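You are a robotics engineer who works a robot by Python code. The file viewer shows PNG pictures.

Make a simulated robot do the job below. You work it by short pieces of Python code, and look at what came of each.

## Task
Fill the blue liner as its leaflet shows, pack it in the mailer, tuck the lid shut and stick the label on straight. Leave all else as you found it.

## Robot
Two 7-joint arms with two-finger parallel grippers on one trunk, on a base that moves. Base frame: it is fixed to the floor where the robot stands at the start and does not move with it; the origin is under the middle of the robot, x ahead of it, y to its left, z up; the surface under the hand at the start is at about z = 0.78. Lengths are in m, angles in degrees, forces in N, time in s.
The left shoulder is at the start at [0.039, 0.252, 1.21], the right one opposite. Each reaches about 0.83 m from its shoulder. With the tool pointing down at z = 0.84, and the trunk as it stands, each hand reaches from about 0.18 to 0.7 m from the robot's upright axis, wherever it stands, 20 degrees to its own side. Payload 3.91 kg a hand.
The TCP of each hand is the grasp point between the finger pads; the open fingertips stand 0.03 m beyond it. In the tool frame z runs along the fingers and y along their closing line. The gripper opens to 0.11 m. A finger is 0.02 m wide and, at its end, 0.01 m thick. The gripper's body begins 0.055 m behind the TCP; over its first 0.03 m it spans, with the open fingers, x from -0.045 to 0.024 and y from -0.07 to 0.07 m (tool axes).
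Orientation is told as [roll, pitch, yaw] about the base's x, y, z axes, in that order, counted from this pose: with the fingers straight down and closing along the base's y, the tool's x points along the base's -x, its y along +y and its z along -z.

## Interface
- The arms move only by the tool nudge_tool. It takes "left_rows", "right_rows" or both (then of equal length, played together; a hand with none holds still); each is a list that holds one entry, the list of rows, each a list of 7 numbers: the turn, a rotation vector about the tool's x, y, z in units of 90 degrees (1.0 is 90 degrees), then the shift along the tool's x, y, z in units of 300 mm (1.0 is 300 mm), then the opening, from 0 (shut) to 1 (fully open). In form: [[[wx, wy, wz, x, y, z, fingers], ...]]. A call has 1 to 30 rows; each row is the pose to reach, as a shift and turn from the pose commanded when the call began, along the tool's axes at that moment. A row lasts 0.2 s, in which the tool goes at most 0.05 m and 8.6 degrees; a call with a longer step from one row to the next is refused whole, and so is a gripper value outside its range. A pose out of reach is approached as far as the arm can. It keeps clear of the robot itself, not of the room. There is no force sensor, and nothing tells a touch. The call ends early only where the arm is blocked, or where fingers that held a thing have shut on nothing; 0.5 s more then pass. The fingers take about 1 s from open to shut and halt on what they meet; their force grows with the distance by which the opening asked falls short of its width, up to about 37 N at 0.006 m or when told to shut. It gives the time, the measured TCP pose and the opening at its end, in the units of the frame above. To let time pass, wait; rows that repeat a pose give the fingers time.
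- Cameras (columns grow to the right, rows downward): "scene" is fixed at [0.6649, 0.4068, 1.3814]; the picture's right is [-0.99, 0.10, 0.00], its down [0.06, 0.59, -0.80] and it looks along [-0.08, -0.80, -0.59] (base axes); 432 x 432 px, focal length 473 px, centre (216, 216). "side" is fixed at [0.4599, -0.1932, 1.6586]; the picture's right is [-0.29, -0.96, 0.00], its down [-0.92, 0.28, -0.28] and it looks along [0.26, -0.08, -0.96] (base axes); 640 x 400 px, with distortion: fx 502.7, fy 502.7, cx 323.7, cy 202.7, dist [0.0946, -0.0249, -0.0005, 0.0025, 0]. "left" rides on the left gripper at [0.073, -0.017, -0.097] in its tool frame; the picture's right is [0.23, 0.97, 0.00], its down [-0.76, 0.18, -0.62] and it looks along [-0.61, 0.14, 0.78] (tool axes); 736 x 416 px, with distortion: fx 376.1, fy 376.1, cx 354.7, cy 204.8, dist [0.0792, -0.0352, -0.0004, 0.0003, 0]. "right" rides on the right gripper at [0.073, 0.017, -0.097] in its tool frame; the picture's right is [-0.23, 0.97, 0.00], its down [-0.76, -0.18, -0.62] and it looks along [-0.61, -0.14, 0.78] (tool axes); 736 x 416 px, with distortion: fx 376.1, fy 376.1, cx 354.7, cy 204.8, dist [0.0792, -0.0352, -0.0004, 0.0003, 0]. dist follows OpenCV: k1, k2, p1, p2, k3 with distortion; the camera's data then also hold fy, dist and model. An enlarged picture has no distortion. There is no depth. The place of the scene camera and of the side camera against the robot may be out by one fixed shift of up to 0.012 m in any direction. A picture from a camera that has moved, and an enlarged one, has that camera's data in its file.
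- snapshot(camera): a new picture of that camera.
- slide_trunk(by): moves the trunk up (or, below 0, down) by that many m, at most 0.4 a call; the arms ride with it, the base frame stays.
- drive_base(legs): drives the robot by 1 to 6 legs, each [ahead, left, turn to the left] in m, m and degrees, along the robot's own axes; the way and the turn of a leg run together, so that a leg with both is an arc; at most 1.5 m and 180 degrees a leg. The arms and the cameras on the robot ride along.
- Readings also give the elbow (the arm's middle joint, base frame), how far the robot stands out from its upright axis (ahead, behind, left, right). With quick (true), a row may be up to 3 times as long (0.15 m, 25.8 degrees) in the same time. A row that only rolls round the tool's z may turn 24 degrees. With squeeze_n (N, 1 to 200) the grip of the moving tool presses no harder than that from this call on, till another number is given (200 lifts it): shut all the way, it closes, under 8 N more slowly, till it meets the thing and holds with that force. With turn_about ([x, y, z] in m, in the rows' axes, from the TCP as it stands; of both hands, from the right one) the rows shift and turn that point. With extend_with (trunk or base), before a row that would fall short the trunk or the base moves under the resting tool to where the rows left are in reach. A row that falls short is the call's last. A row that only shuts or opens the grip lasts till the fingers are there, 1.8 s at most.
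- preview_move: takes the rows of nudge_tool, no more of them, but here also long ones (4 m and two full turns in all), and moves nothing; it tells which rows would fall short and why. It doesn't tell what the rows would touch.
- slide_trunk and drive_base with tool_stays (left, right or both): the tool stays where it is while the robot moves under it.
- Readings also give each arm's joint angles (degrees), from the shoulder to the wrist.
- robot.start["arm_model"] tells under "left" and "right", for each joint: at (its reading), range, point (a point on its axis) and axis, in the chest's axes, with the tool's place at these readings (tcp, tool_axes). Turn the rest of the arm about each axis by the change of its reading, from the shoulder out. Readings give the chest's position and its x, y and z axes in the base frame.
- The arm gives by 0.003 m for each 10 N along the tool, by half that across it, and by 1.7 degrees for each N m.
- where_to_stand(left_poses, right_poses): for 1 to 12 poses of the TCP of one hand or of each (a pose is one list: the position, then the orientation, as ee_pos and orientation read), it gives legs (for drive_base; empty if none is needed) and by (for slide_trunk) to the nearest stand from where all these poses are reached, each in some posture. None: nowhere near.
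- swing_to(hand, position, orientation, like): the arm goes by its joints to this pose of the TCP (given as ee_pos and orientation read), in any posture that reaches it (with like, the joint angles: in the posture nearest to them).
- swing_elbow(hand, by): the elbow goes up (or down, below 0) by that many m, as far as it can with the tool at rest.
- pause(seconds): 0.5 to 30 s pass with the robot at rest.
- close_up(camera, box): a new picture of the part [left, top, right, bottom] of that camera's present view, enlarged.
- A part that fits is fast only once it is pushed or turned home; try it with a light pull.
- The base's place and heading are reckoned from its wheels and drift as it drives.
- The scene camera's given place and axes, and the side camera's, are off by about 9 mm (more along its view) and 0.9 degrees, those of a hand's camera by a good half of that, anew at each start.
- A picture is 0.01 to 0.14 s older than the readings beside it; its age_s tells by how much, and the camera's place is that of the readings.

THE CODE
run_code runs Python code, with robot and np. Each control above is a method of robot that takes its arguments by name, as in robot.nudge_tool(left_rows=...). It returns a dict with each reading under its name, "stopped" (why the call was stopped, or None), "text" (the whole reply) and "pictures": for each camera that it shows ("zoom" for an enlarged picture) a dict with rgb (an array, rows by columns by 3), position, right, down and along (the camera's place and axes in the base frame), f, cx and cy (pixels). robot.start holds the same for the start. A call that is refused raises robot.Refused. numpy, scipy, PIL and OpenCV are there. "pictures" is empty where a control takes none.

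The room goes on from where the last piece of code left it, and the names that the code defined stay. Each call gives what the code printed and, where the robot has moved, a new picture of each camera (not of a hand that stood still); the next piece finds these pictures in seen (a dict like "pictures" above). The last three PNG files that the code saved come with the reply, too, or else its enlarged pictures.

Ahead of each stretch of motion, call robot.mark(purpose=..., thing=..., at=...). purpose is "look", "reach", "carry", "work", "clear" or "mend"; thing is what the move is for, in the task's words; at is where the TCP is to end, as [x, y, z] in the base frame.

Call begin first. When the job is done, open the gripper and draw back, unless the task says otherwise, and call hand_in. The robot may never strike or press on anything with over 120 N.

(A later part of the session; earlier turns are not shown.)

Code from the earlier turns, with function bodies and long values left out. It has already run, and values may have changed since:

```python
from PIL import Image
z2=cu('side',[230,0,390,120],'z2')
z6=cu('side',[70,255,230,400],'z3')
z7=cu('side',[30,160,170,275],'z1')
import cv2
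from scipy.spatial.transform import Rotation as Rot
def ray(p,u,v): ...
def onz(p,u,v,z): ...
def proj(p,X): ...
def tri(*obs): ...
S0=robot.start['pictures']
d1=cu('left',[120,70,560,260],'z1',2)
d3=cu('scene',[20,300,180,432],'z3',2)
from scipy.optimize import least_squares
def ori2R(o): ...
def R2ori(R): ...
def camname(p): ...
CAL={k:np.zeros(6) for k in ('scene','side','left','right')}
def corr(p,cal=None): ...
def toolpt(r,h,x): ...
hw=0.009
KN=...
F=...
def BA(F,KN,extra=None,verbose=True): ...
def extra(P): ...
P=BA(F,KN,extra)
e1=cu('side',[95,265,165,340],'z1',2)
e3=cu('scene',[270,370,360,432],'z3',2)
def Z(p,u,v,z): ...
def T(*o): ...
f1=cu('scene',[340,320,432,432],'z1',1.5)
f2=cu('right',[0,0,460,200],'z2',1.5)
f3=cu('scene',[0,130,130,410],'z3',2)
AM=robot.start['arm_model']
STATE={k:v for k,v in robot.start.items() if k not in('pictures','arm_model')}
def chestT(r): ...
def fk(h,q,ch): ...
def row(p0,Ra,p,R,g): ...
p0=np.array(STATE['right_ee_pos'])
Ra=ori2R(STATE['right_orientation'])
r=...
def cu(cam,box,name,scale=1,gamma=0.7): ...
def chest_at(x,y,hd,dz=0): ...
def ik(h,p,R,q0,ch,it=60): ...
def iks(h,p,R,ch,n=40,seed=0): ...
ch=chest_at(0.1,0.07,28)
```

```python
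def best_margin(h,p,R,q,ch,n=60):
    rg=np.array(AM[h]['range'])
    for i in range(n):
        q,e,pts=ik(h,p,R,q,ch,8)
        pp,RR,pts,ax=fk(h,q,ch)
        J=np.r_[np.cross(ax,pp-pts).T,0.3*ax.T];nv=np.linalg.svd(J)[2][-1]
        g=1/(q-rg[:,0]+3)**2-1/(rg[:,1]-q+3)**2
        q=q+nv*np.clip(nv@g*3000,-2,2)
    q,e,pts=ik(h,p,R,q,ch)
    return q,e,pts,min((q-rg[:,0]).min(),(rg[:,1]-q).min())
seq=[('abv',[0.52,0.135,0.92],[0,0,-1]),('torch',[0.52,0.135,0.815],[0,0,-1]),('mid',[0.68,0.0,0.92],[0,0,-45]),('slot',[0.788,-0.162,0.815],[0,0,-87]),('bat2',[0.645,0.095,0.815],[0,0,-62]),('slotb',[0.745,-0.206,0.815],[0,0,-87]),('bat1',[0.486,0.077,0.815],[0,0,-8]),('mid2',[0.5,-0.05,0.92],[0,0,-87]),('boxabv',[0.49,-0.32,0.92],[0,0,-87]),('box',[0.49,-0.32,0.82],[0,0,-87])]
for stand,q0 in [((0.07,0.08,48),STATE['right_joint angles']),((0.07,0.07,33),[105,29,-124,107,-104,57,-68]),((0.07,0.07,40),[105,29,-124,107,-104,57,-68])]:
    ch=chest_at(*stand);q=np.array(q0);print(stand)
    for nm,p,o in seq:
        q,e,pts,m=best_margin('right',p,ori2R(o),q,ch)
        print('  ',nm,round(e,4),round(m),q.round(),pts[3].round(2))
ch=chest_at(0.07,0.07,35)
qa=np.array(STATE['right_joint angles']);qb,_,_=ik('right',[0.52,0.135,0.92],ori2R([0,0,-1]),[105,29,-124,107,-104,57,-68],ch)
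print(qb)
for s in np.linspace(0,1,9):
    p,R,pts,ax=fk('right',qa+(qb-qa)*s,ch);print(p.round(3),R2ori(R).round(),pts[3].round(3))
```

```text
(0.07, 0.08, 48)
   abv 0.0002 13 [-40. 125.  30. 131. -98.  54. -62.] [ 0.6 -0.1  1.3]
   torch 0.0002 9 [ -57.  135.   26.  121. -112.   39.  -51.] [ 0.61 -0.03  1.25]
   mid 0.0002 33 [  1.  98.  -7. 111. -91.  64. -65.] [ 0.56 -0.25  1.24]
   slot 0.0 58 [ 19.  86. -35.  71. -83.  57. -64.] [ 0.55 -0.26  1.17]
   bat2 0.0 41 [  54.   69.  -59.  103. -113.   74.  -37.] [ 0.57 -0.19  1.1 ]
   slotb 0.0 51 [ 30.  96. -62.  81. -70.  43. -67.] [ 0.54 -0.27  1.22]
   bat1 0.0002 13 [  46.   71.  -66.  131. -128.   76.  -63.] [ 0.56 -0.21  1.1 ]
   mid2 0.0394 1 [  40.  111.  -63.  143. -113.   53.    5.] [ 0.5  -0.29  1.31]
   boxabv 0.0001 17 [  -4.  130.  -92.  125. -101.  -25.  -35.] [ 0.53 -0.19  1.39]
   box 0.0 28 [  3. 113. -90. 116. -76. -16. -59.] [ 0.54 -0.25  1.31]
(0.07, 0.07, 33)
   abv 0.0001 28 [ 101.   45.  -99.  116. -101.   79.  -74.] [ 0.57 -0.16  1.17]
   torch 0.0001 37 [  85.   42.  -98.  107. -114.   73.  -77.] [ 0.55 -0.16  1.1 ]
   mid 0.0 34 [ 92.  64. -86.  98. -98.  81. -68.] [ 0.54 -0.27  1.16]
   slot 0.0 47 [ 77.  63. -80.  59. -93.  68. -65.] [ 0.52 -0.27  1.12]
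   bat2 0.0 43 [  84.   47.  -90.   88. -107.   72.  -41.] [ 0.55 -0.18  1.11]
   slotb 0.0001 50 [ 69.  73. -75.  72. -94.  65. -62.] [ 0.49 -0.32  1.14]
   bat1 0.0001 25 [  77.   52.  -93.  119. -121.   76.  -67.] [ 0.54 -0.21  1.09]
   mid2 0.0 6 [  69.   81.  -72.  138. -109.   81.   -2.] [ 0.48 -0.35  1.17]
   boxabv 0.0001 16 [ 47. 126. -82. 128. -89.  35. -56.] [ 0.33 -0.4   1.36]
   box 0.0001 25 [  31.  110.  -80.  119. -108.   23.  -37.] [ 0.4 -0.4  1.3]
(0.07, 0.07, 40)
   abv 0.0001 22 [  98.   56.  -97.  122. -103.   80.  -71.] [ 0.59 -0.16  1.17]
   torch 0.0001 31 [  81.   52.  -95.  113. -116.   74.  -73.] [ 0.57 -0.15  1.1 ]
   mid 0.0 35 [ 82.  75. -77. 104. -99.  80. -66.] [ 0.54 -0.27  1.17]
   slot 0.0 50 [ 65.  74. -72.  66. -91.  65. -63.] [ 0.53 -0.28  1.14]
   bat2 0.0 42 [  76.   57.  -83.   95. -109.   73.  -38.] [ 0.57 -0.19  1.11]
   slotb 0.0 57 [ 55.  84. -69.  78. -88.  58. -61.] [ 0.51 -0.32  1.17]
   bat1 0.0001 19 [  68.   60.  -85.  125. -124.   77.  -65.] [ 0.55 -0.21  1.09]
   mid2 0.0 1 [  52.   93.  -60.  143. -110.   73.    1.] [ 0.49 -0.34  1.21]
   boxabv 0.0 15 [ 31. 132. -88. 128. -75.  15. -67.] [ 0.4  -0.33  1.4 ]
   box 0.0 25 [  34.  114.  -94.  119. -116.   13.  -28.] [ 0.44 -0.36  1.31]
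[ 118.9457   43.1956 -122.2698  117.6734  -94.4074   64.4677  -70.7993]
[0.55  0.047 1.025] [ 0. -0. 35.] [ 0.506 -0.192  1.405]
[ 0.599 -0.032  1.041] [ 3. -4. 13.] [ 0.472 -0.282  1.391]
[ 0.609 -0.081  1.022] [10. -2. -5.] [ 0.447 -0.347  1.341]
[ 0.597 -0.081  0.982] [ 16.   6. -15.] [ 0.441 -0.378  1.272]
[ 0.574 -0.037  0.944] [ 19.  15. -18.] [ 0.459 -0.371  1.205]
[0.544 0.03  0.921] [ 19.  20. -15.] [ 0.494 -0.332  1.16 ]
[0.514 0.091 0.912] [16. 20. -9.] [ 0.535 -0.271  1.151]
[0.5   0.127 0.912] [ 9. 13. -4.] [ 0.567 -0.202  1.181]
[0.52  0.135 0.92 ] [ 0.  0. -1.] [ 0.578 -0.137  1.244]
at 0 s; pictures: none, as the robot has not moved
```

```python
def as_from(stand,p,R,cur=(0,0,0)):
    Rz=Rot.from_euler('z',cur[2]-stand[2],degrees=True).as_matrix()
    return Rz@(np.array(p)-[stand[0],stand[1],0])+[cur[0],cur[1],0],Rz@R
def prev(h,poses):
    p0=np.array(STATE[h+'_ee_pos']);Ra=ori2R(STATE[h+'_orientation'])
    try: return robot.preview_move(**{h+'_rows':[[row(p0,Ra,p,R,.5) for p,R in poses]]})['text']
    except robot.Refused as e: return 'refused '+str(e)
seq=[([0.52,0.135,0.92],-1),([0.52,0.135,0.815],-1),([0.52,0.135,0.9],-1),([0.68,0.0,0.92],-45),([0.788,-0.162,0.88],-87),([0.788,-0.162,0.815],-87),([0.788,-0.162,0.88],-87),([0.645,0.095,0.9],-62),([0.645,0.095,0.815],-62),([0.645,0.095,0.9],-62),([0.745,-0.206,0.88],-87),([0.745,-0.206,0.815],-87),([0.7,-0.05,0.88],-60),([0.486,0.077,0.88],-8),([0.486,0.077,0.815],-8),([0.745,-0.12,0.815],-87),([0.65,-0.02,0.87],-87),([0.5,-0.02,0.87],-87),([0.49,-0.1,0.9],-87),([0.49,-0.32,0.91],-87),([0.49,-0.32,0.82],-87)]
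for stand in [(0.03,0.02,55),(0.04,0.05,48),(0.06,0.07,40),(0.07,0.07,33)]:
    print(stand,prev('right',[as_from(stand,p,ori2R([0,0,y])) for p,y in seq]))
X=([0.5,-0.1,1.0],ori2R([0,0,-40]))
H=(np.array(STATE['right_ee_pos']),ori2R([0,0,0]))
print('wiggle',prev('right',[(H[0]+[0,0,0.03*(i%2)],H[1]) for i in range(28)]+[X]))
print('out',prev('right',[([0.5,-0.55,0.85],ori2R([0,0,-90])),X]))
def track(h,q,poses,ch,p0,Ra,step=0.01):
    out=[]
    for p,R in poses:
        p=np.array(p);rv=Rot.from_matrix(R@Ra.T).as_rotvec();n=int(max(np.linalg.norm(p-p0)/step,np.degrees(np.linalg.norm(rv))/3,1))
        for s in np.arange(1,n+1)/n:
            q,e,pts=ik(h,p0+(p-p0)*s,Rot.from_rotvec(rv*s).as_matrix()@Ra,q,ch,10)
        out.append((q,e,pts));p0,Ra=p,R
    return out
for stand in [(0.03,0.02,55),(0.04,0.05,48)]:
    ch=chest_at(*stand);p0,Ra,_,_=fk('right',qa,ch)
    for (p,y),(q,e,pts) in zip(seq,track('right',qa,[(p,ori2R([0,0,y])) for p,y in seq],ch,p0,Ra)): print(p,round(e,3),q.round(),pts[3].round(2))
```

```text
(0.03, 0.02, 55) every row is in reach
(0.04, 0.05, 48) every row is in reach
(0.06, 0.07, 40) every row is in reach
(0.07, 0.07, 33) right hand would fall short: row 2 (row 2: joint 1, 2 at its end (1 is at the shoulder); short by 0.017 m and 0.0 degrees; another posture of the arm reaches the last pose; with extend_with the robot looks for a place from which the rows are in reach)
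wiggle right hand would fall short: row 29 (row 29: joint 1, 2 at its end (1 is at the shoulder); short by 0.046 m and 7.0 degrees; another posture of the arm reaches the last pose; with extend_with the robot looks for a place from which the rows are in reach)
out right hand would fall short: row 2 (row 2: joint 1, 2 at its end (1 is at the shoulder); short by 0.059 m and 6.0 degrees; another posture of the arm reaches the last pose; with extend_with the robot looks for a place from which the rows are in reach)
[0.52, 0.135, 0.92] 0.0 [-29. 146.   5. 123. -77.  28. -72.] [ 0.54 -0.02  1.38]
[0.52, 0.135, 0.815] 0.0 [-50. 146.  11. 113. -98.  23. -54.] [0.56 0.02 1.29]
[0.52, 0.135, 0.9] 0.0 [-33. 143.   9. 121. -84.  30. -67.] [ 0.55 -0.02  1.35]
[0.68, 0.0, 0.92] 0.0 [-12. 120. -15. 104. -66.  41. -73.] [ 0.56 -0.17  1.34]
[0.788, -0.162, 0.88] 0.0 [ -9. 105. -25.  72. -53.  48. -70.] [ 0.56 -0.23  1.26]
[0.788, -0.162, 0.815] 0.0 [-47. 100.  10.  65. -53.  45. -72.] [ 0.57 -0.22  1.21]
[0.788, -0.162, 0.88] 0.0 [ -5. 103. -26.  72. -57.  50. -69.] [ 0.55 -0.24  1.26]
[0.645, 0.095, 0.9] 0.0 [-32. 129.   5. 103. -68.  38. -41.] [ 0.57 -0.09  1.32]
[0.645, 0.095, 0.815] 0.0 [-50. 131.  11.  95. -69.  29. -40.] [ 0.59 -0.05  1.27]
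[0.645, 0.095, 0.9] 0.0 [-32. 129.   5. 103. -68.  38. -41.] [ 0.57 -0.09  1.32]
[0.745, -0.206, 0.88] 0.0 [ 12. 109. -53.  83. -49.  40. -73.] [ 0.54 -0.26  1.29]
[0.745, -0.206, 0.815] 0.0 [  7.  98. -47.  76. -58.  39. -70.] [ 0.55 -0.26  1.23]
[0.7, -0.05, 0.88] 0.0 [  3. 101. -21.  98. -82.  52. -60.] [ 0.55 -0.25  1.26]
[0.486, 0.077, 0.88] 0.0 [ -39.  118.   19.  132. -108.   50.  -50.] [ 0.58 -0.13  1.28]
[0.486, 0.077, 0.815] 0.0 [ -55.  123.   23.  125. -118.   43.  -42.] [ 0.59 -0.09  1.24]
[0.745, -0.12, 0.815] 0.0 [-27.  92.   3.  80. -79.  49. -51.] [ 0.55 -0.26  1.2 ]
[0.65, -0.02, 0.87] 0.0 [ -28.   84.   23.  108. -102.   69.  -22.] [ 0.53 -0.28  1.17]
[0.5, -0.02, 0.87] 0.0 [ -34.   73.   24.  136. -119.   79.    0.] [ 0.49 -0.32  1.14]
[0.49, -0.1, 0.9] 0.0 [ -50.   51.   48.  143. -118.   87.  -18.] [ 0.38 -0.39  1.12]
[0.49, -0.32, 0.91] 0.0 [ -65.   21.   70.  126. -106.   80.  -68.] [ 0.2  -0.42  1.16]
[0.49, -0.32, 0.82] 0.0 [ -57.   22.   55.  118. -117.   72.  -70.] [ 0.21 -0.41  1.12]
[0.52, 0.135, 0.92] 0.0 [-33. 146.  14. 122. -80.  32. -71.] [ 0.54 -0.04  1.37]
[0.52, 0.135, 0.815] 0.0 [-53. 146.  19. 113. -99.  29. -58.] [ 0.57 -0.    1.28]
[0.52, 0.135, 0.9] 0.0 [-38. 142.  18. 121. -87.  36. -67.] [ 0.56 -0.04  1.34]
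[0.68, 0.0, 0.92] 0.0 [-21. 119.   0. 103. -71.  46. -71.] [ 0.55 -0.19  1.32]
[0.788, -0.162, 0.88] 0.0 [-30. 106.   1.  70. -58.  51. -69.] [ 0.55 -0.24  1.25]
[0.788, -0.162, 0.815] 0.0 [-57. 109.  16.  63. -47.  43. -76.] [ 0.57 -0.21  1.21]
[0.788, -0.162, 0.88] 0.0 [-30. 105.   2.  70. -59.  52. -69.] [ 0.55 -0.24  1.25]
[0.645, 0.095, 0.9] 0.0 [-37. 134.  12. 102. -67.  39. -43.] [ 0.57 -0.09  1.32]
[0.645, 0.095, 0.815] 0.0 [-53. 137.  15.  94. -69.  30. -41.] [ 0.58 -0.06  1.27]
[0.645, 0.095, 0.9] 0.0 [-37. 134.  12. 102. -67.  39. -43.] [ 0.57 -0.09  1.32]
[0.745, -0.206, 0.88] 0.0 [  1. 106. -34.  81. -58.  45. -70.] [ 0.52 -0.27  1.28]
[0.745, -0.206, 0.815] 0.0 [ -8.  90. -14.  75. -77.  51. -65.] [ 0.52 -0.29  1.19]
[0.7, -0.05, 0.88] 0.0 [-26. 103.   9.  97. -83.  54. -61.] [ 0.54 -0.25  1.25]
[0.486, 0.077, 0.88] 0.0 [ -42.  127.   21.  131. -107.   46.  -50.] [ 0.58 -0.12  1.29]
[0.486, 0.077, 0.815] 0.0 [ -56.  130.   24.  124. -117.   41.  -43.] [ 0.59 -0.09  1.25]
[0.745, -0.12, 0.815] 0.0 [-50. 104.  19.  78. -70.  44. -55.] [ 0.55 -0.23  1.22]
[0.65, -0.02, 0.87] 0.0 [-30. 103.  12. 107. -91.  53. -21.] [ 0.55 -0.24  1.25]
[0.5, -0.02, 0.87] 0.0 [ -20.   82.    8.  136. -118.   74.    1.] [ 0.5  -0.31  1.16]
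[0.49, -0.1, 0.9] 0.0 [ -44.   56.   43.  142. -117.   89.  -20.] [ 0.37 -0.38  1.11]
[0.49, -0.32, 0.91] 0.0 [ -62.   27.   69.  125. -107.   82.  -70.] [ 0.2  -0.41  1.15]
[0.49, -0.32, 0.82] 0.0 [ -55.   28.   54.  117. -117.   73.  -71.] [ 0.21 -0.41  1.11]
at 0 s; pictures: scene, side
```

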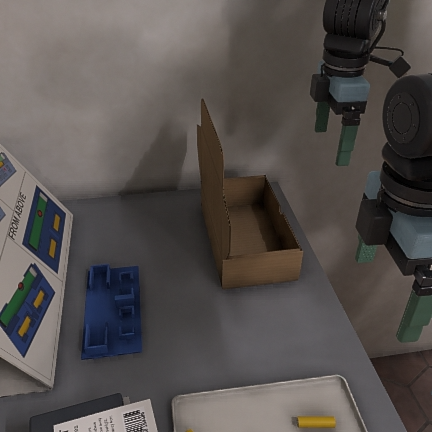

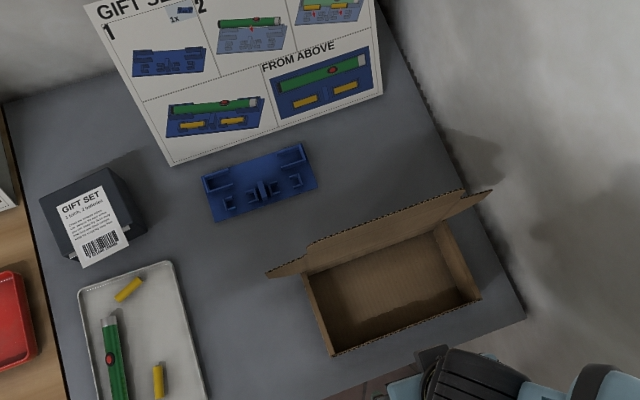

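```python
def upd(r):
    for k,v in r.items():
        if k not in('pictures','text','stopped'): STATE[k]=v
    return r
robot.mark(purpose='reach',thing='torch',at=[0.527,0.12,1.025])
r=upd(robot.drive_base(legs=[[0.07,0.041,45]]))
print(r['text'])
```

```text
t: 2.5
left_ee_pos: [0.312, 0.4039, 1.0248]
left_orientation: [-0.2, 0.0, 45.4]
left_grip_width: 0.11
left_joint angles: [124.4, 20.2, -108.4, 104.9, -77.9, 74.3, -99.5]
left_elbow: [0.0513, 0.5497, 1.2925]
right_ee_pos: [0.5241, 0.1262, 1.0249]
right_orientation: [0.0, -0.2, 45.4]
right_grip_width: 0.1101
right_joint angles: [-16.5, 138.3, 19.5, 126.2, -67.7, 49.7, -128.9]
right_elbow: [0.5254, -0.1166, 1.4059]
trunk travel left (down, up): [-0.466, 0.049]
robot x, y, heading: [0.0502, 0.0615, 45.5]
stands out: [0.474, 0.28, 0.405, 0.545]
chest position: [0.0617, 0.0766, 1.2171]
chest axes: [[0.668, 0.6773, -0.3083], [-0.7119, 0.7023, 0.0004], [0.2168, 0.2192, 0.9513]]
at 3 s; pictures: scene, right, left, side
```

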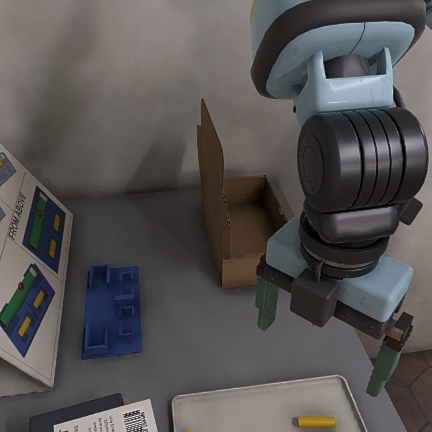

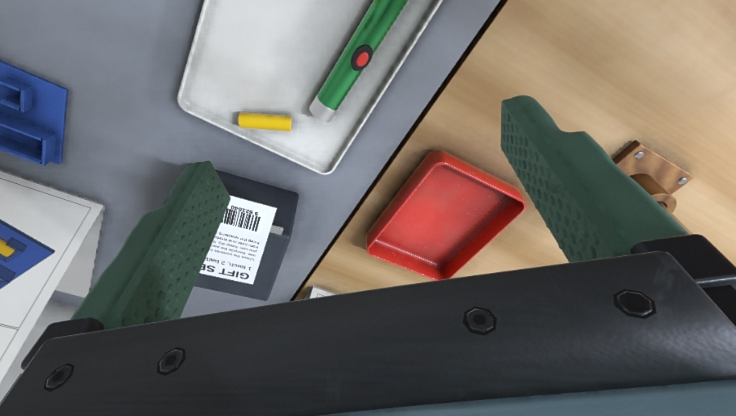

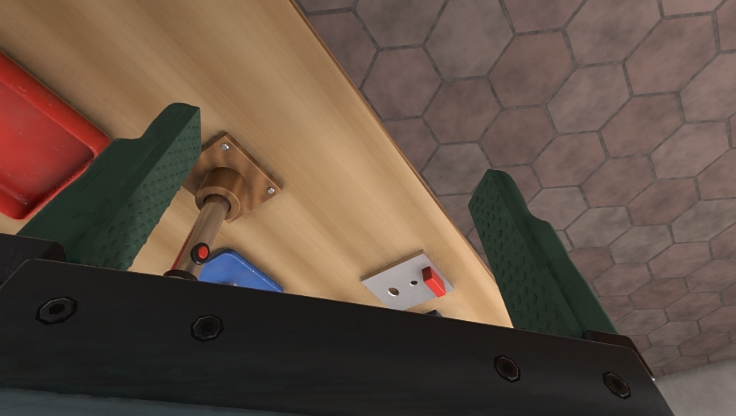

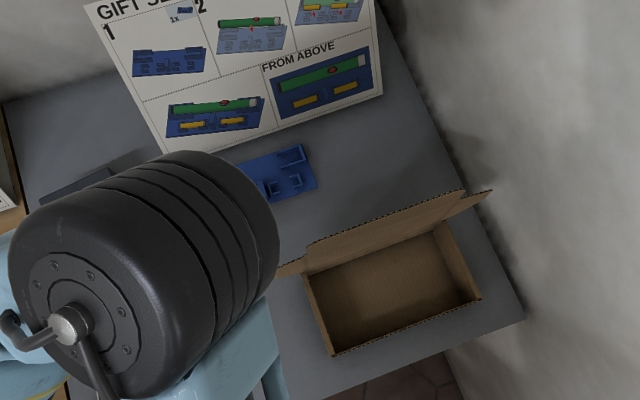

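```python
g1=cu('right',[0,0,400,226],'z1',2)
g2=cu('right',[60,150,340,308],'z2',1.5)
g3=cu('scene',[245,260,415,410],'z3',2)
for p in(g1,g2): p['ep']=1
for n in ['linNL','linFL','tL1','tL2','bL1','bL2','button','leafL']: print(n,proj(corr(g1),P[n]))
for X in [[0.7975, 0.1581, 0.853],[0.8113, 0.0835, 0.853],[0.6848, 0.1353, 0.853]]: print(proj(corr(g2),X))
for x in([-hw,-.055,.03],[hw,-.055,.03]): print(proj(corr(g3),toolpt(STATE,'right',x)))
print(g3['position'])
```

```text
linNL [210.8844 309.611 ]
linFL [183.7051 582.9142]
tL1 [129.5298 588.5289]
tL2 [135.0792 493.3824]
bL1 [ 57.8515 387.6212]
bL2 [ 61.0576 311.6561]
button [1294.5437  196.0842]
leafL [337.0991 738.8738]
[711.9845 522.4459]
[425.8215 450.8608]
[807.0329 218.652 ]
[116.2672 433.5998]
[164.0979 379.0916]
[0.6649 0.4068 1.3814]
at 3 s; pictures: z1.png, z2.png, z3.png
```

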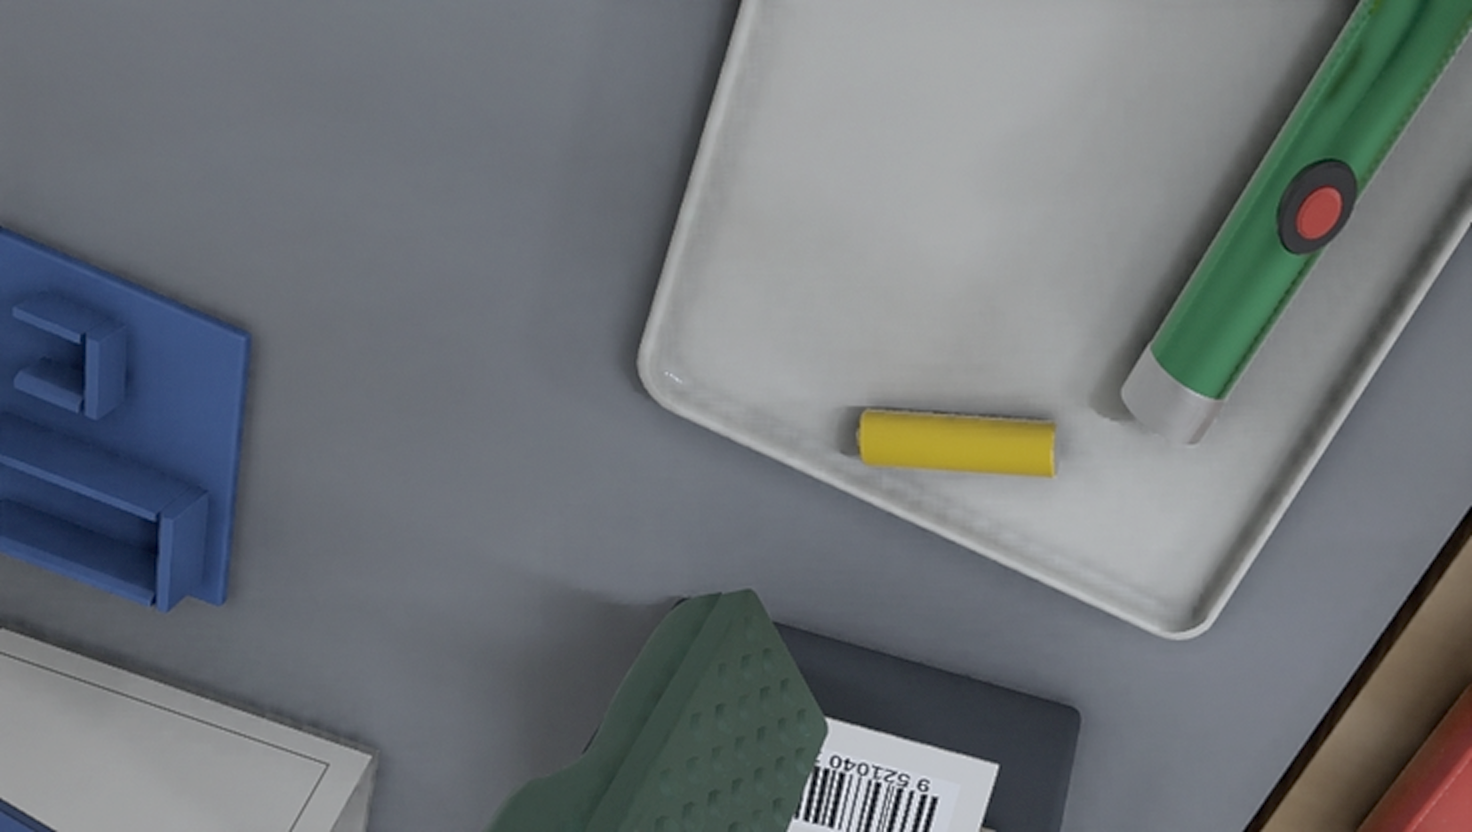

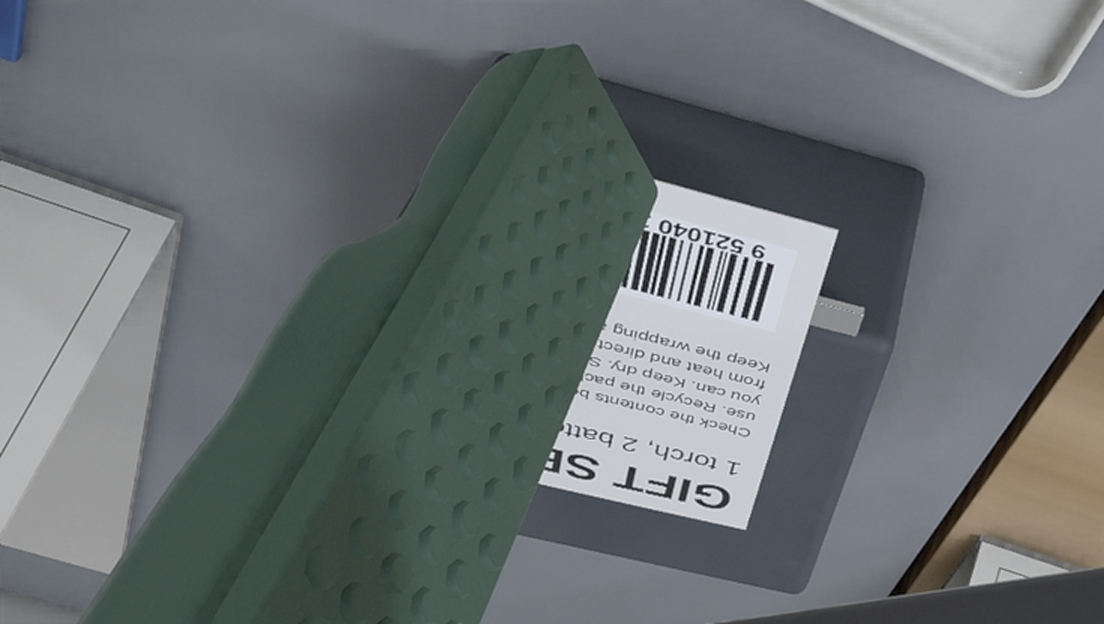

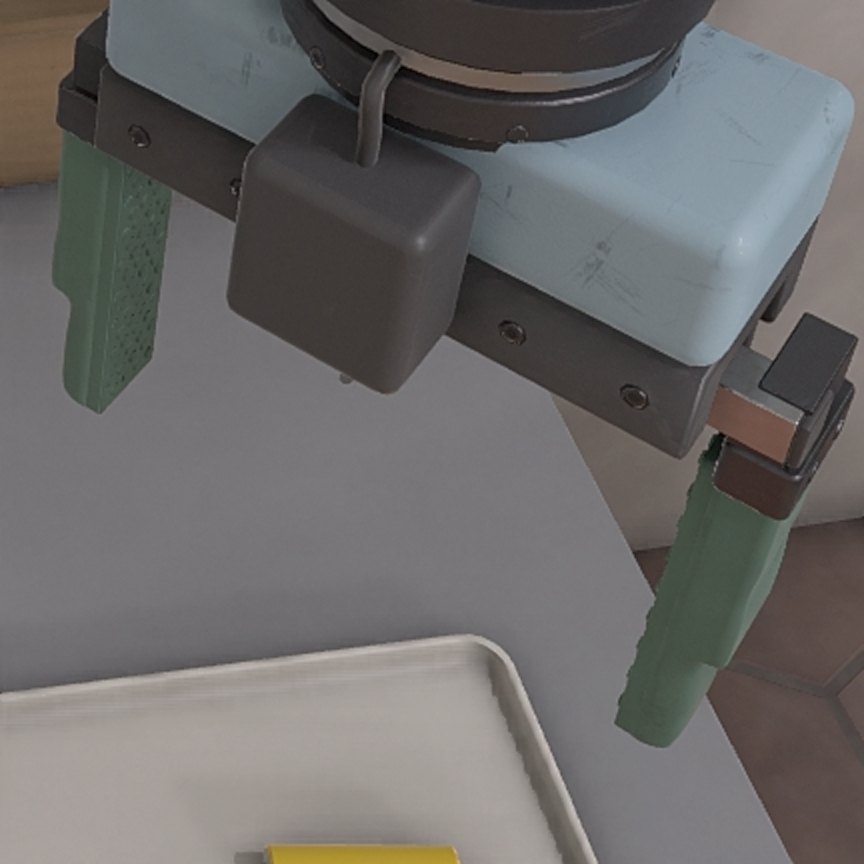

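```python
EP=1
CAL['ep1']=np.zeros(6)
def epT(ep,cal=None):
    if not ep: return np.zeros(3),np.eye(3)
    c=(cal or CAL)['ep%d'%ep];return c[:3],Rot.from_rotvec(c[3:]).as_matrix()
def corr(p,cal=None):
    c=(cal or CAL)[camname(p)]
    A=np.array([p['right'],p['down'],p['along']],float).T
    U,_,Vt=np.linalg.svd(A);A=U@Vt
    q={k:v for k,v in p.items()}
    t,E=epT(p.get('ep',0) if camname(p) in('left','right') else 0,cal)
    q['position']=E@(np.array(p['position'])+A@c[:3])+t
    B=E@A@Rot.from_rotvec(c[3:]).as_matrix()
    q['right'],q['down'],q['along']=B.T
    return q
def cu(cam,box,name,scale=1,gamma=0.7):
    r=robot.close_up(camera=cam,box=box)
    p=dict(r['pictures']['zoom']);p['cam']=cam;p['ep']=EP;p['st']=dict(STATE)
    if scale!=1:
        p['rgb']=cv2.resize(p['rgb'],None,fx=scale,fy=scale,interpolation=cv2.INTER_CUBIC)
        p['f']*=scale; p['cx']=p['cx']*scale; p['cy']=p['cy']*scale
    if name: Image.fromarray((255*(p['rgb']/255.)**gamma).astype(np.uint8)).save(name+'.png')
    return p
def BA(F,KN,extra=None,verbose=True):
    names=list(F);cams=list(CAL);nc=6*len(cams)
    x0=np.concatenate([CAL[c] for c in cams]+[tri(*[(corr(p),u,v) for p,u,v in F[n]])[0] for n in names])
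    def unpack(x): return {c:x[6*i:6*i+6] for i,c in enumerate(cams)},{n:x[nc+3*i:nc+3+3*i] for i,n in enumerate(names)}
    def res(x,rep=False):
        cal,P=unpack(x);r=[];cache={}
        def cp(p):
            if id(p) not in cache: cache[id(p)]=corr(p,cal)
            return cache[id(p)]
        for c in cams:
            if c.startswith('ep'): r+=list(cal[c]/[.01,.01,.0005,.0007,.0007,.03]);continue
            s=(0.008,0.01) if c in('scene','side') else (0.004,0.006)
            r+=list(cal[c][:3]/s[0])+list(cal[c][3:]/s[1])
        def one(p,u,v,X,s0):
            q=cp(p);d=np.linalg.norm(X-q['position'])
            e=(proj(q,X)-[u,v])/p['f']*((X-q['position'])@q['along'])
            return e,e/np.hypot(s0,d*(0.0006 if camname(p) in('scene','side') else 0.0015))
        for n in names:
            es=[]
            for p,u,v in F[n]:
                e,w=one(p,u,v,P[n],0.0003);r+=list(w);es.append(round(np.linalg.norm(e)*1000,1))
            if rep: print(n,P[n],[float(a) for a in es])
        for kn in KN:
            p,u,v,X=kn[:4];t,E=epT(kn[4] if len(kn)>4 else 0,cal)
            e,w=one(p,u,v,E@X+t,0.0005);r+=list(w)
            if rep: print('kn',camname(p),(e*1000).round(1))
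        if extra: r+=list(extra(P))
        return np.array(r)
    s=least_squares(res,x0,loss='soft_l1',f_scale=2,max_nfev=12)
    cal,P=unpack(s.x)
    if verbose: res(s.x,True)
    for c in cams: print(c,cal[c][:3]*1000,np.degrees(cal[c][3:]))
    CAL.update(cal);return P
F['linNL'].append((g1,249,335));F['linFL'].append((g1,222,605));F['tL1'].append((g1,167,611));F['tL2'].append((g1,172,515));F['bL1'].append((g1,99,418));F['bL2'].append((g1,100,338));F['button'].append((g1,1319,212))
F['labNL']=[(z7,261,372),(g2,837,229)];F['labFL']=[(z7,172,160),(g2,747,529)]
F['leafIn']=[(g1,329,765),(d3,165,584)]
KN+=[(g3,101,413,toolpt(STATE,'right',[-hw,-.055,.03]),1),(g3,152,358,toolpt(STATE,'right',[hw,-.055,.03]),1),(g3,615,727,toolpt(STATE,'right',[-hw,.055,.03]),1)]
P=BA(F,KN,extra)
```

```text
FLt [ 0.4374 -0.196   0.8489] [0.3, 0.6, 0.7]
FRt [ 0.4532 -0.4466  0.849 ] [0.1, 0.1]
BLt [ 0.5758 -0.1879  0.8486] [1.7, 1.4, 0.6]
BRt [ 0.5885 -0.4386  0.8491] [0.2, 0.3]
FLb [ 0.4374 -0.1954  0.7806] [0.3, 0.3]
Ldust [ 0.5738 -0.1421  0.9559] [0.3, 0.3]
Rdust [ 0.5934 -0.4848  0.9551] [0.5, 0.1]
tabcorner [ 0.4025 -0.5257  0.7802] [0.2, 0.1, 0.4]
inBR [ 0.5872 -0.4321  0.7795] [0.1, 0.1]
linNL [ 0.7153 -0.0685  0.7819] [0.3, 0.5, 0.4, 0.4]
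linNR [ 0.7243 -0.2625  0.782 ] [0.2, 0.1]
linFL [ 0.8061 -0.0646  0.7819] [0.1, 0.2, 0.3]
tL1 [ 0.7989 -0.0693  0.7988] [0.2, 0.5, 0.3]
tL2 [ 0.7664 -0.0713  0.7983] [0.5, 0.2, 0.5]
tR1 [ 0.8076 -0.2542  0.7986] [0.1, 0.1]
tR2 [ 0.775  -0.2552  0.7986] [0.0, 0.0]
bL1 [ 0.7495 -0.0926  0.7934] [0.4, 0.1, 1.1, 0.5]
bL2 [ 0.7265 -0.0938  0.7934] [0.3, 0.7, 1.0, 0.2]
bR1 [ 0.756  -0.2357  0.7935] [0.1, 0.1]
bR2 [ 0.7332 -0.2366  0.7935] [0.1, 0.1]
labNR [0.6986 0.0602 0.8533] [0.1, 0.1]
labFR [0.8098 0.0822 0.8538] [0.1, 0.1]
leafL [ 0.8401 -0.0176  0.7839] [0.3, 0.4]
button [0.5423 0.1375 0.8103] [0.6, 0.3, 0.7]
labNL [0.6839 0.1338 0.854 ] [0.2, 0.2]
labFL [0.797  0.1571 0.852 ] [0.2, 0.2]
leafIn [ 0.843  -0.026   0.7904] [0.2, 0.1]
kn left [-0.   0.8]
kn left [ 0.1 -0.3]
kn left [-0.1  0.2]
kn left [ 0.3 -0.9]
kn right [0.2 0.2]
kn right [ 0.  -0.2]
kn right [-0.2  0.3]
kn right [-0.1 -0.6]
kn scene [ 0.5 -0.7]
kn scene [-0.7 -0.6]
kn scene [0.1 0.2]
kn scene [-0.9  0.2]
kn scene [0.6 0. ]
kn scene [0.2 0.5]
kn scene [-0.2 -1. ]
scene [ 3.9575 -0.8587  8.2563] [0.0476 0.7414 0.0431]
side [-0.764   0.6344  6.9346] [-0.4825  0.0575  0.594 ]
left [ 6.0734 -5.6932 -1.0777] [-0.0239 -0.4582 -0.047 ]
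right [ 0.3193 -1.4168  0.5957] [ 0.0933  0.0842 -0.2676]
ep1 [-1.1038  3.6976 -0.1158] [-0.0122  0.0119 -1.0308]
at 3 s; pictures: none, as the robot has not moved
```

```python
from scipy.ndimage import map_coordinates, gaussian_filter
def cyl_pts(c,yaw,L,r,pitch=0,n=48):
    Rm=Rot.from_euler('yz',[pitch,yaw],degrees=True).as_matrix();t=np.linspace(0,2*np.pi,n,endpoint=False)
    ring=np.c_[np.zeros(n),r*np.cos(t),r*np.sin(t)]
    return np.r_[ring+[L/2,0,0],ring-[L/2,0,0]]@Rm.T+c
def hull(q,X):
    uv=proj(q,X).astype(np.float32);return uv[cv2.convexHull(uv,returnPoints=False)[:,0]].astype(float)
def sdist(q,X,pts):
    uv=proj(q,X);H=uv[cv2.convexHull(uv.astype(np.float32),returnPoints=False)[:,0]]
    d=np.roll(H,-1,0)-H;n=np.c_[d[:,1],-d[:,0]];n/=np.linalg.norm(n,axis=1)[:,None]+1e-12
    if ((H.mean(0)-H)*n).sum(1).mean()>0:n=-n
    return ((pts[:,None,:]-H[None])*n[None]).sum(2).max(1)
def colmask(p,kind):
    a=gaussian_filter(p['rgb'].astype(float),(1,1,0))+3;R,G,B=a[...,0],a[...,1],a[...,2]
    if kind=='y': return (((R+G)/2-B)/((R+G)/2)>0.42)&(R>G*0.98)&(G>0.66*R)
    if kind=='g': return ((G-R)/G>0.25)&(G>B*1.1)
def contour(p,kind,X):
    m=colmask(p,kind).astype(np.uint8);cs,_=cv2.findContours(m,cv2.RETR_EXTERNAL,cv2.CHAIN_APPROX_NONE)
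    uv=proj(corr(p),X);cs=[c for c in cs if len(c)>40]
    c=max(cs,key=lambda c:cv2.pointPolygonTest(c,(float(uv[0]),float(uv[1])),True))[:,0,:].astype(float)+0.5
    h,w=m.shape;c=c[(c[:,0]>3)&(c[:,1]>3)&(c[:,0]<w-3)&(c[:,1]<h-3)]
    return c[::max(1,len(c)//200)]
def fitcyl(views,kind,x0):
    C=[(corr(p),contour(p,kind,np.array(x0[:3]))) for p in views]
    def res(x):
        X=cyl_pts(x[:3],x[3],x[4],x[5]);return np.concatenate([sdist(q,X,c)/q['f']*((x[:3]-q['position'])@q['along'])*1000 for q,c in C])
    s=least_squares(res,x0,loss='cauchy',f_scale=0.6,x_scale=[.001,.001,.001,1,.001,.001]);return s.x,np.median(np.abs(s.fun))
def overlay(p,polys,name,closed=True,gamma=0.7):
    im=(255*(p['rgb']/255.)**gamma).astype(np.uint8).copy()
    for H in polys: cv2.polylines(im,[np.round((np.array(H)-.5)*16).astype(np.int32)],closed,(255,0,255),1,cv2.LINE_AA,4)
    Image.fromarray(im).save(name+'.png')
B1,e=fitcyl([d1,z6,e3],'y',[0.486,0.077,0.791,-8,0.048,0.007]);print(B1,e)
B2,e=fitcyl([d1,e1,g1],'y',[0.644,0.094,0.791,-62,0.048,0.007]);print(B2,e)
TG,e=fitcyl([d1,z6,g1],'g',[0.518,0.136,0.796,-1,0.15,0.012]);print(TG,e)
ax_=np.array([np.cos(np.radians(TG[3])),np.sin(np.radians(TG[3])),0])
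TC=TG[:3]+ax_*0.004
for p,n in((d1,'z1'),(g1,'z2'),(e1,'z3')):
    q=corr(p);overlay(p,[hull(q,cyl_pts(b[:3],*b[3:])) for b in(B1,B2)]+[hull(q,cyl_pts(TC,TG[3],0.174,0.012))],n)
print('rim',Z(z6,150,240,.79),Z(z6,160,240,.784),'far rim',Z(e1,560,105,.79),Z(e1,575,143,.784))
```

```text
[ 0.4858  0.0769  0.79   -6.9995  0.0481  0.007 ] 0.3336199390360139
[  0.6442   0.0935   0.792  -62.5046   0.0467   0.0066] 0.2220448673454073
[ 0.5213  0.1359  0.7933 -1.3578  0.1488  0.0103] 0.20615088918449284
rim [0.5789 0.1742 0.79  ] [0.578 0.171 0.784] far rim [0.6711 0.0997 0.79  ] [0.6659 0.1006 0.784 ]
at 3 s; pictures: z1.png, z2.png, z3.png
```

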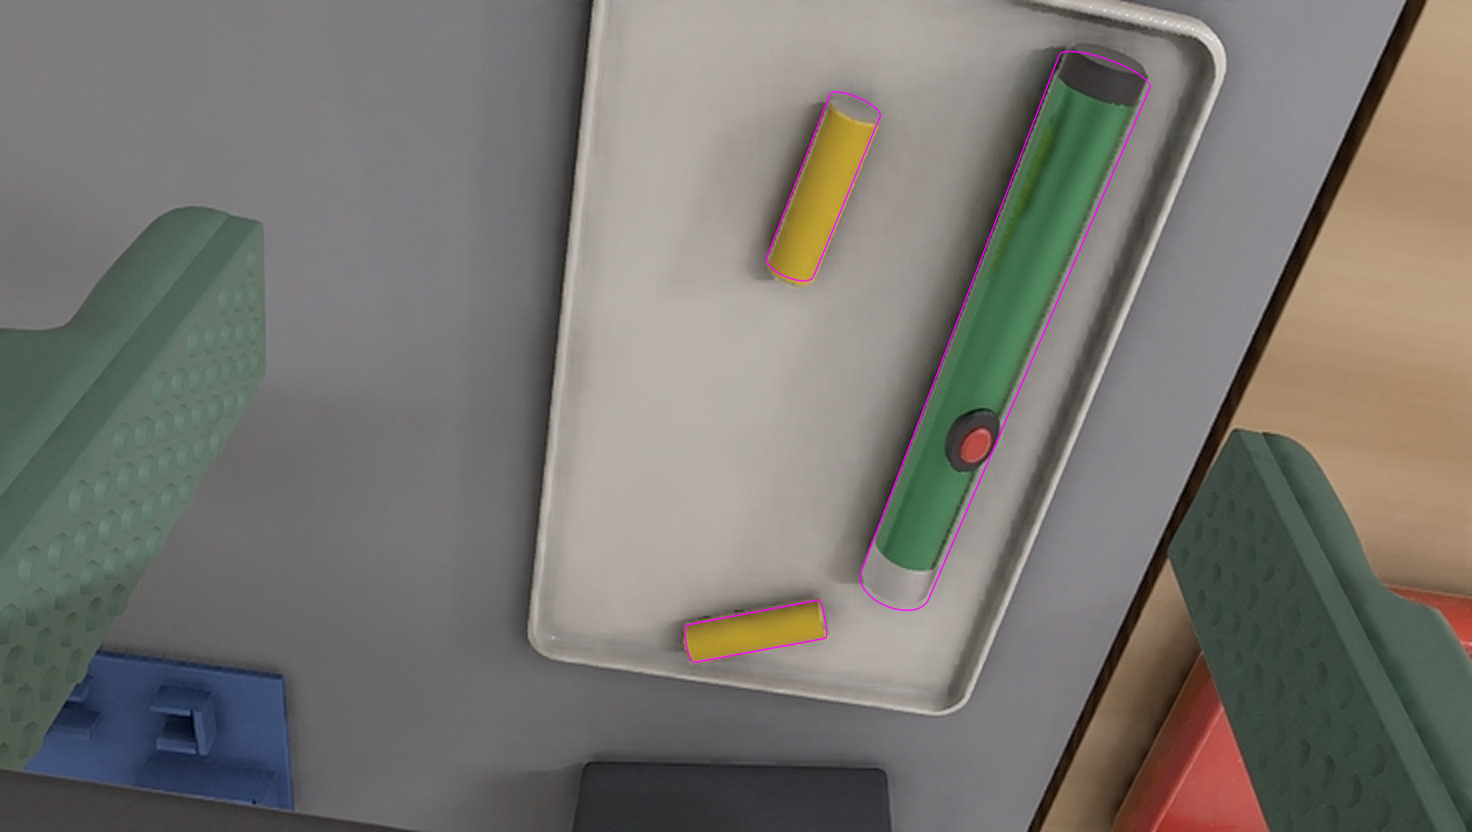

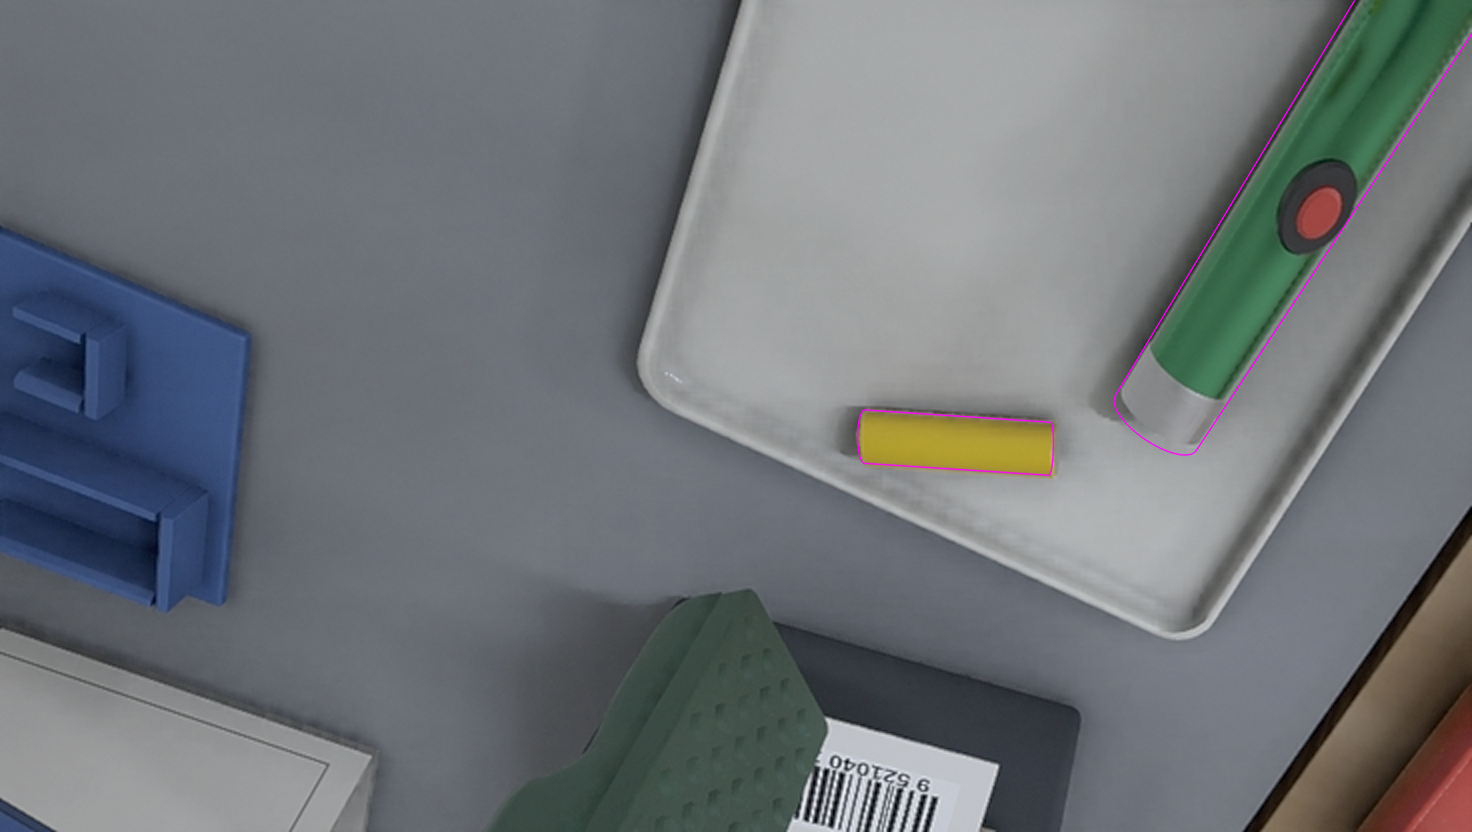

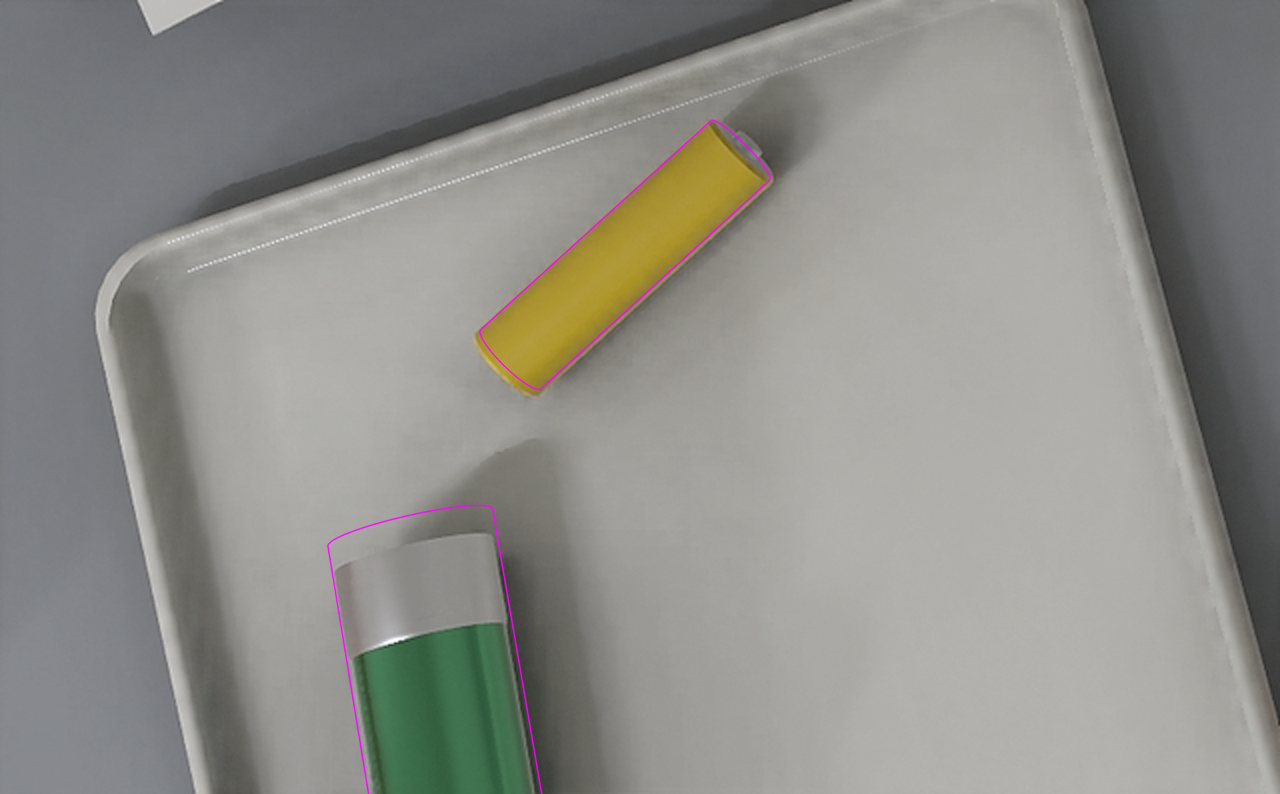

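```python
from scipy.interpolate import PchipInterpolator, CubicHermiteSpline
CMD={}; GR={'left':0.11,'right':0.11}
def meas(h,r=None,ep=None):
    r=r or STATE;t,E=epT(EP if ep is None else ep);return E@np.array(r[h+'_ee_pos'])+t,E@ori2R(r[h+'_orientation'])
def sync(h): CMD[h]=(np.array(STATE[h+'_ee_pos']),ori2R(STATE[h+'_orientation']))
def cmdW(h):
    t,E=epT(EP);return E@CMD[h][0]+t,E@CMD[h][1]
def Y(yaw,roll=0,pitch=0): return ori2R([roll,pitch,yaw])
def plan(h,wps):
    # wps: (n rows, position, R, opening m), world frame; None keeps the last
    p0,Ra=cmdW(h);ts=[0];V=[np.r_[p0,0,0,0,GR[h]]]
    for n,p,R,g in wps:
        v=V[-1].copy()
        if p is not None: v[:3]=p
        if R is not None: v[3:6]=Rot.from_matrix(R@Ra.T).as_rotvec()
        if g is not None: v[6]=g
        V.append(v);ts.append(ts[-1]+n)
    V=np.array(V);d=PchipInterpolator(ts,V).derivative()(ts);d[0]*=0.4;d[-1]=0
    S=CubicHermiteSpline(ts,V,d)(np.arange(1,ts[-1]+1))
    return [(s[:3],Rot.from_rotvec(s[3:6]).as_matrix()@Ra,float(np.clip(s[6],0,.11))) for s in S]
def torows(h,poses):
    t,E=epT(EP);p0,Ra=CMD[h]
    return [row(p0,Ra,E.T@(p-t),E.T@R,min(1,g/0.11)) for p,R,g in poses]
def show(h):
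    p,R=meas(h);c,Rc=cmdW(h)
    print(h,'at',p,R2ori(R).round(1),'err mm',((p-c)*1000).round(1),'deg',np.degrees(Rot.from_matrix(R@Rc.T).as_rotvec()).round(1),'grip',STATE[h+'_grip_width'],'elbow',STATE[h+'_elbow'],'q',STATE[h+'_joint angles'])
def play(left=None,right=None,preview=False,**kw):
    a={};hs={k:v for k,v in(('left',left),('right',right)) if v}
    n=max(len(v) for v in hs.values())
    for h in hs: hs[h]=hs[h]+[hs[h][-1]]*(n-len(hs[h]));a[h+'_rows']=[torows(h,hs[h])]
    if preview: print(robot.preview_move(**a)['text']);return
    r=upd(robot.nudge_tool(**a,**kw));t,E=epT(EP)
    for h,ps in hs.items():
        CMD[h]=(E.T@(ps[-1][0]-t),E.T@ps[-1][1]);GR[h]=ps[-1][2];show(h)
    if r['stopped']:
        print('STOPPED',r['stopped'],r['text'])
        for h in hs: sync(h)
        raise RuntimeError('stopped')
    return r
def go(h,wps,**kw): return play(**{h:plan(h,wps)},**kw)
sync('left');sync('right')
TC=np.array([0.5213,0.1358,0.7955]);Rt=Y(-1.4,-5)
tg=TC-Rt[:,2]*0.0235
go('right',[(8,tg-Rt[:,2]*0.05,Rt,0.042),(4,tg,Rt,0.042)],preview=True)
```

```text
every row is in reach
at 3 s; pictures: scene, side
```

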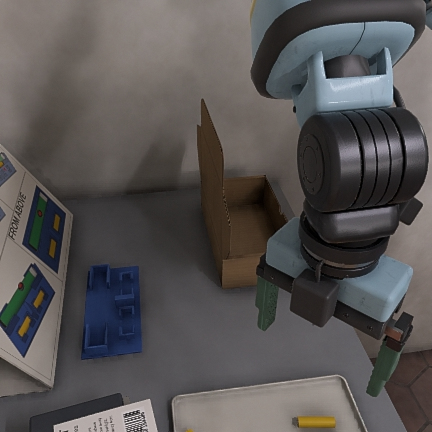

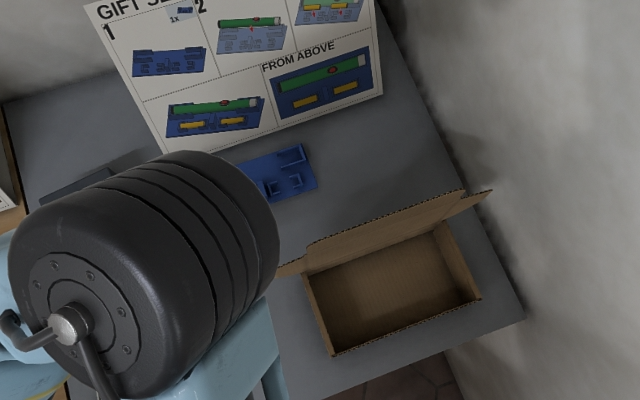

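```python
robot.mark(purpose='reach',thing='torch',at=list(map(float,tg)))
go('right',[(9,tg-Rt[:,2]*0.05,Rt,0.042)])
h1=cu('right',[0,0,736,416],'z1',2)
q=corr(h1);overlay(h1,[hull(q,cyl_pts(B2[:3],*B2[3:])),hull(q,cyl_pts(TC,-1.4,0.174,0.0116))],'z1')
print(STATE['chest position'])
```

```text
right at [0.5207 0.1429 0.8703] [-5.1  0.  -1.5] err mm [-0.8  0.7  1.6] deg [-0.1  0.  -0.1] grip 0.041 elbow [0.579, -0.0435, 1.2798] q [-51.6, 140.3, 33.1, 115.1, -90.3, 49.1, -67.5]
[0.0617, 0.0787, 1.2162]
at 5 s; pictures: scene, right, side, z1.png
```

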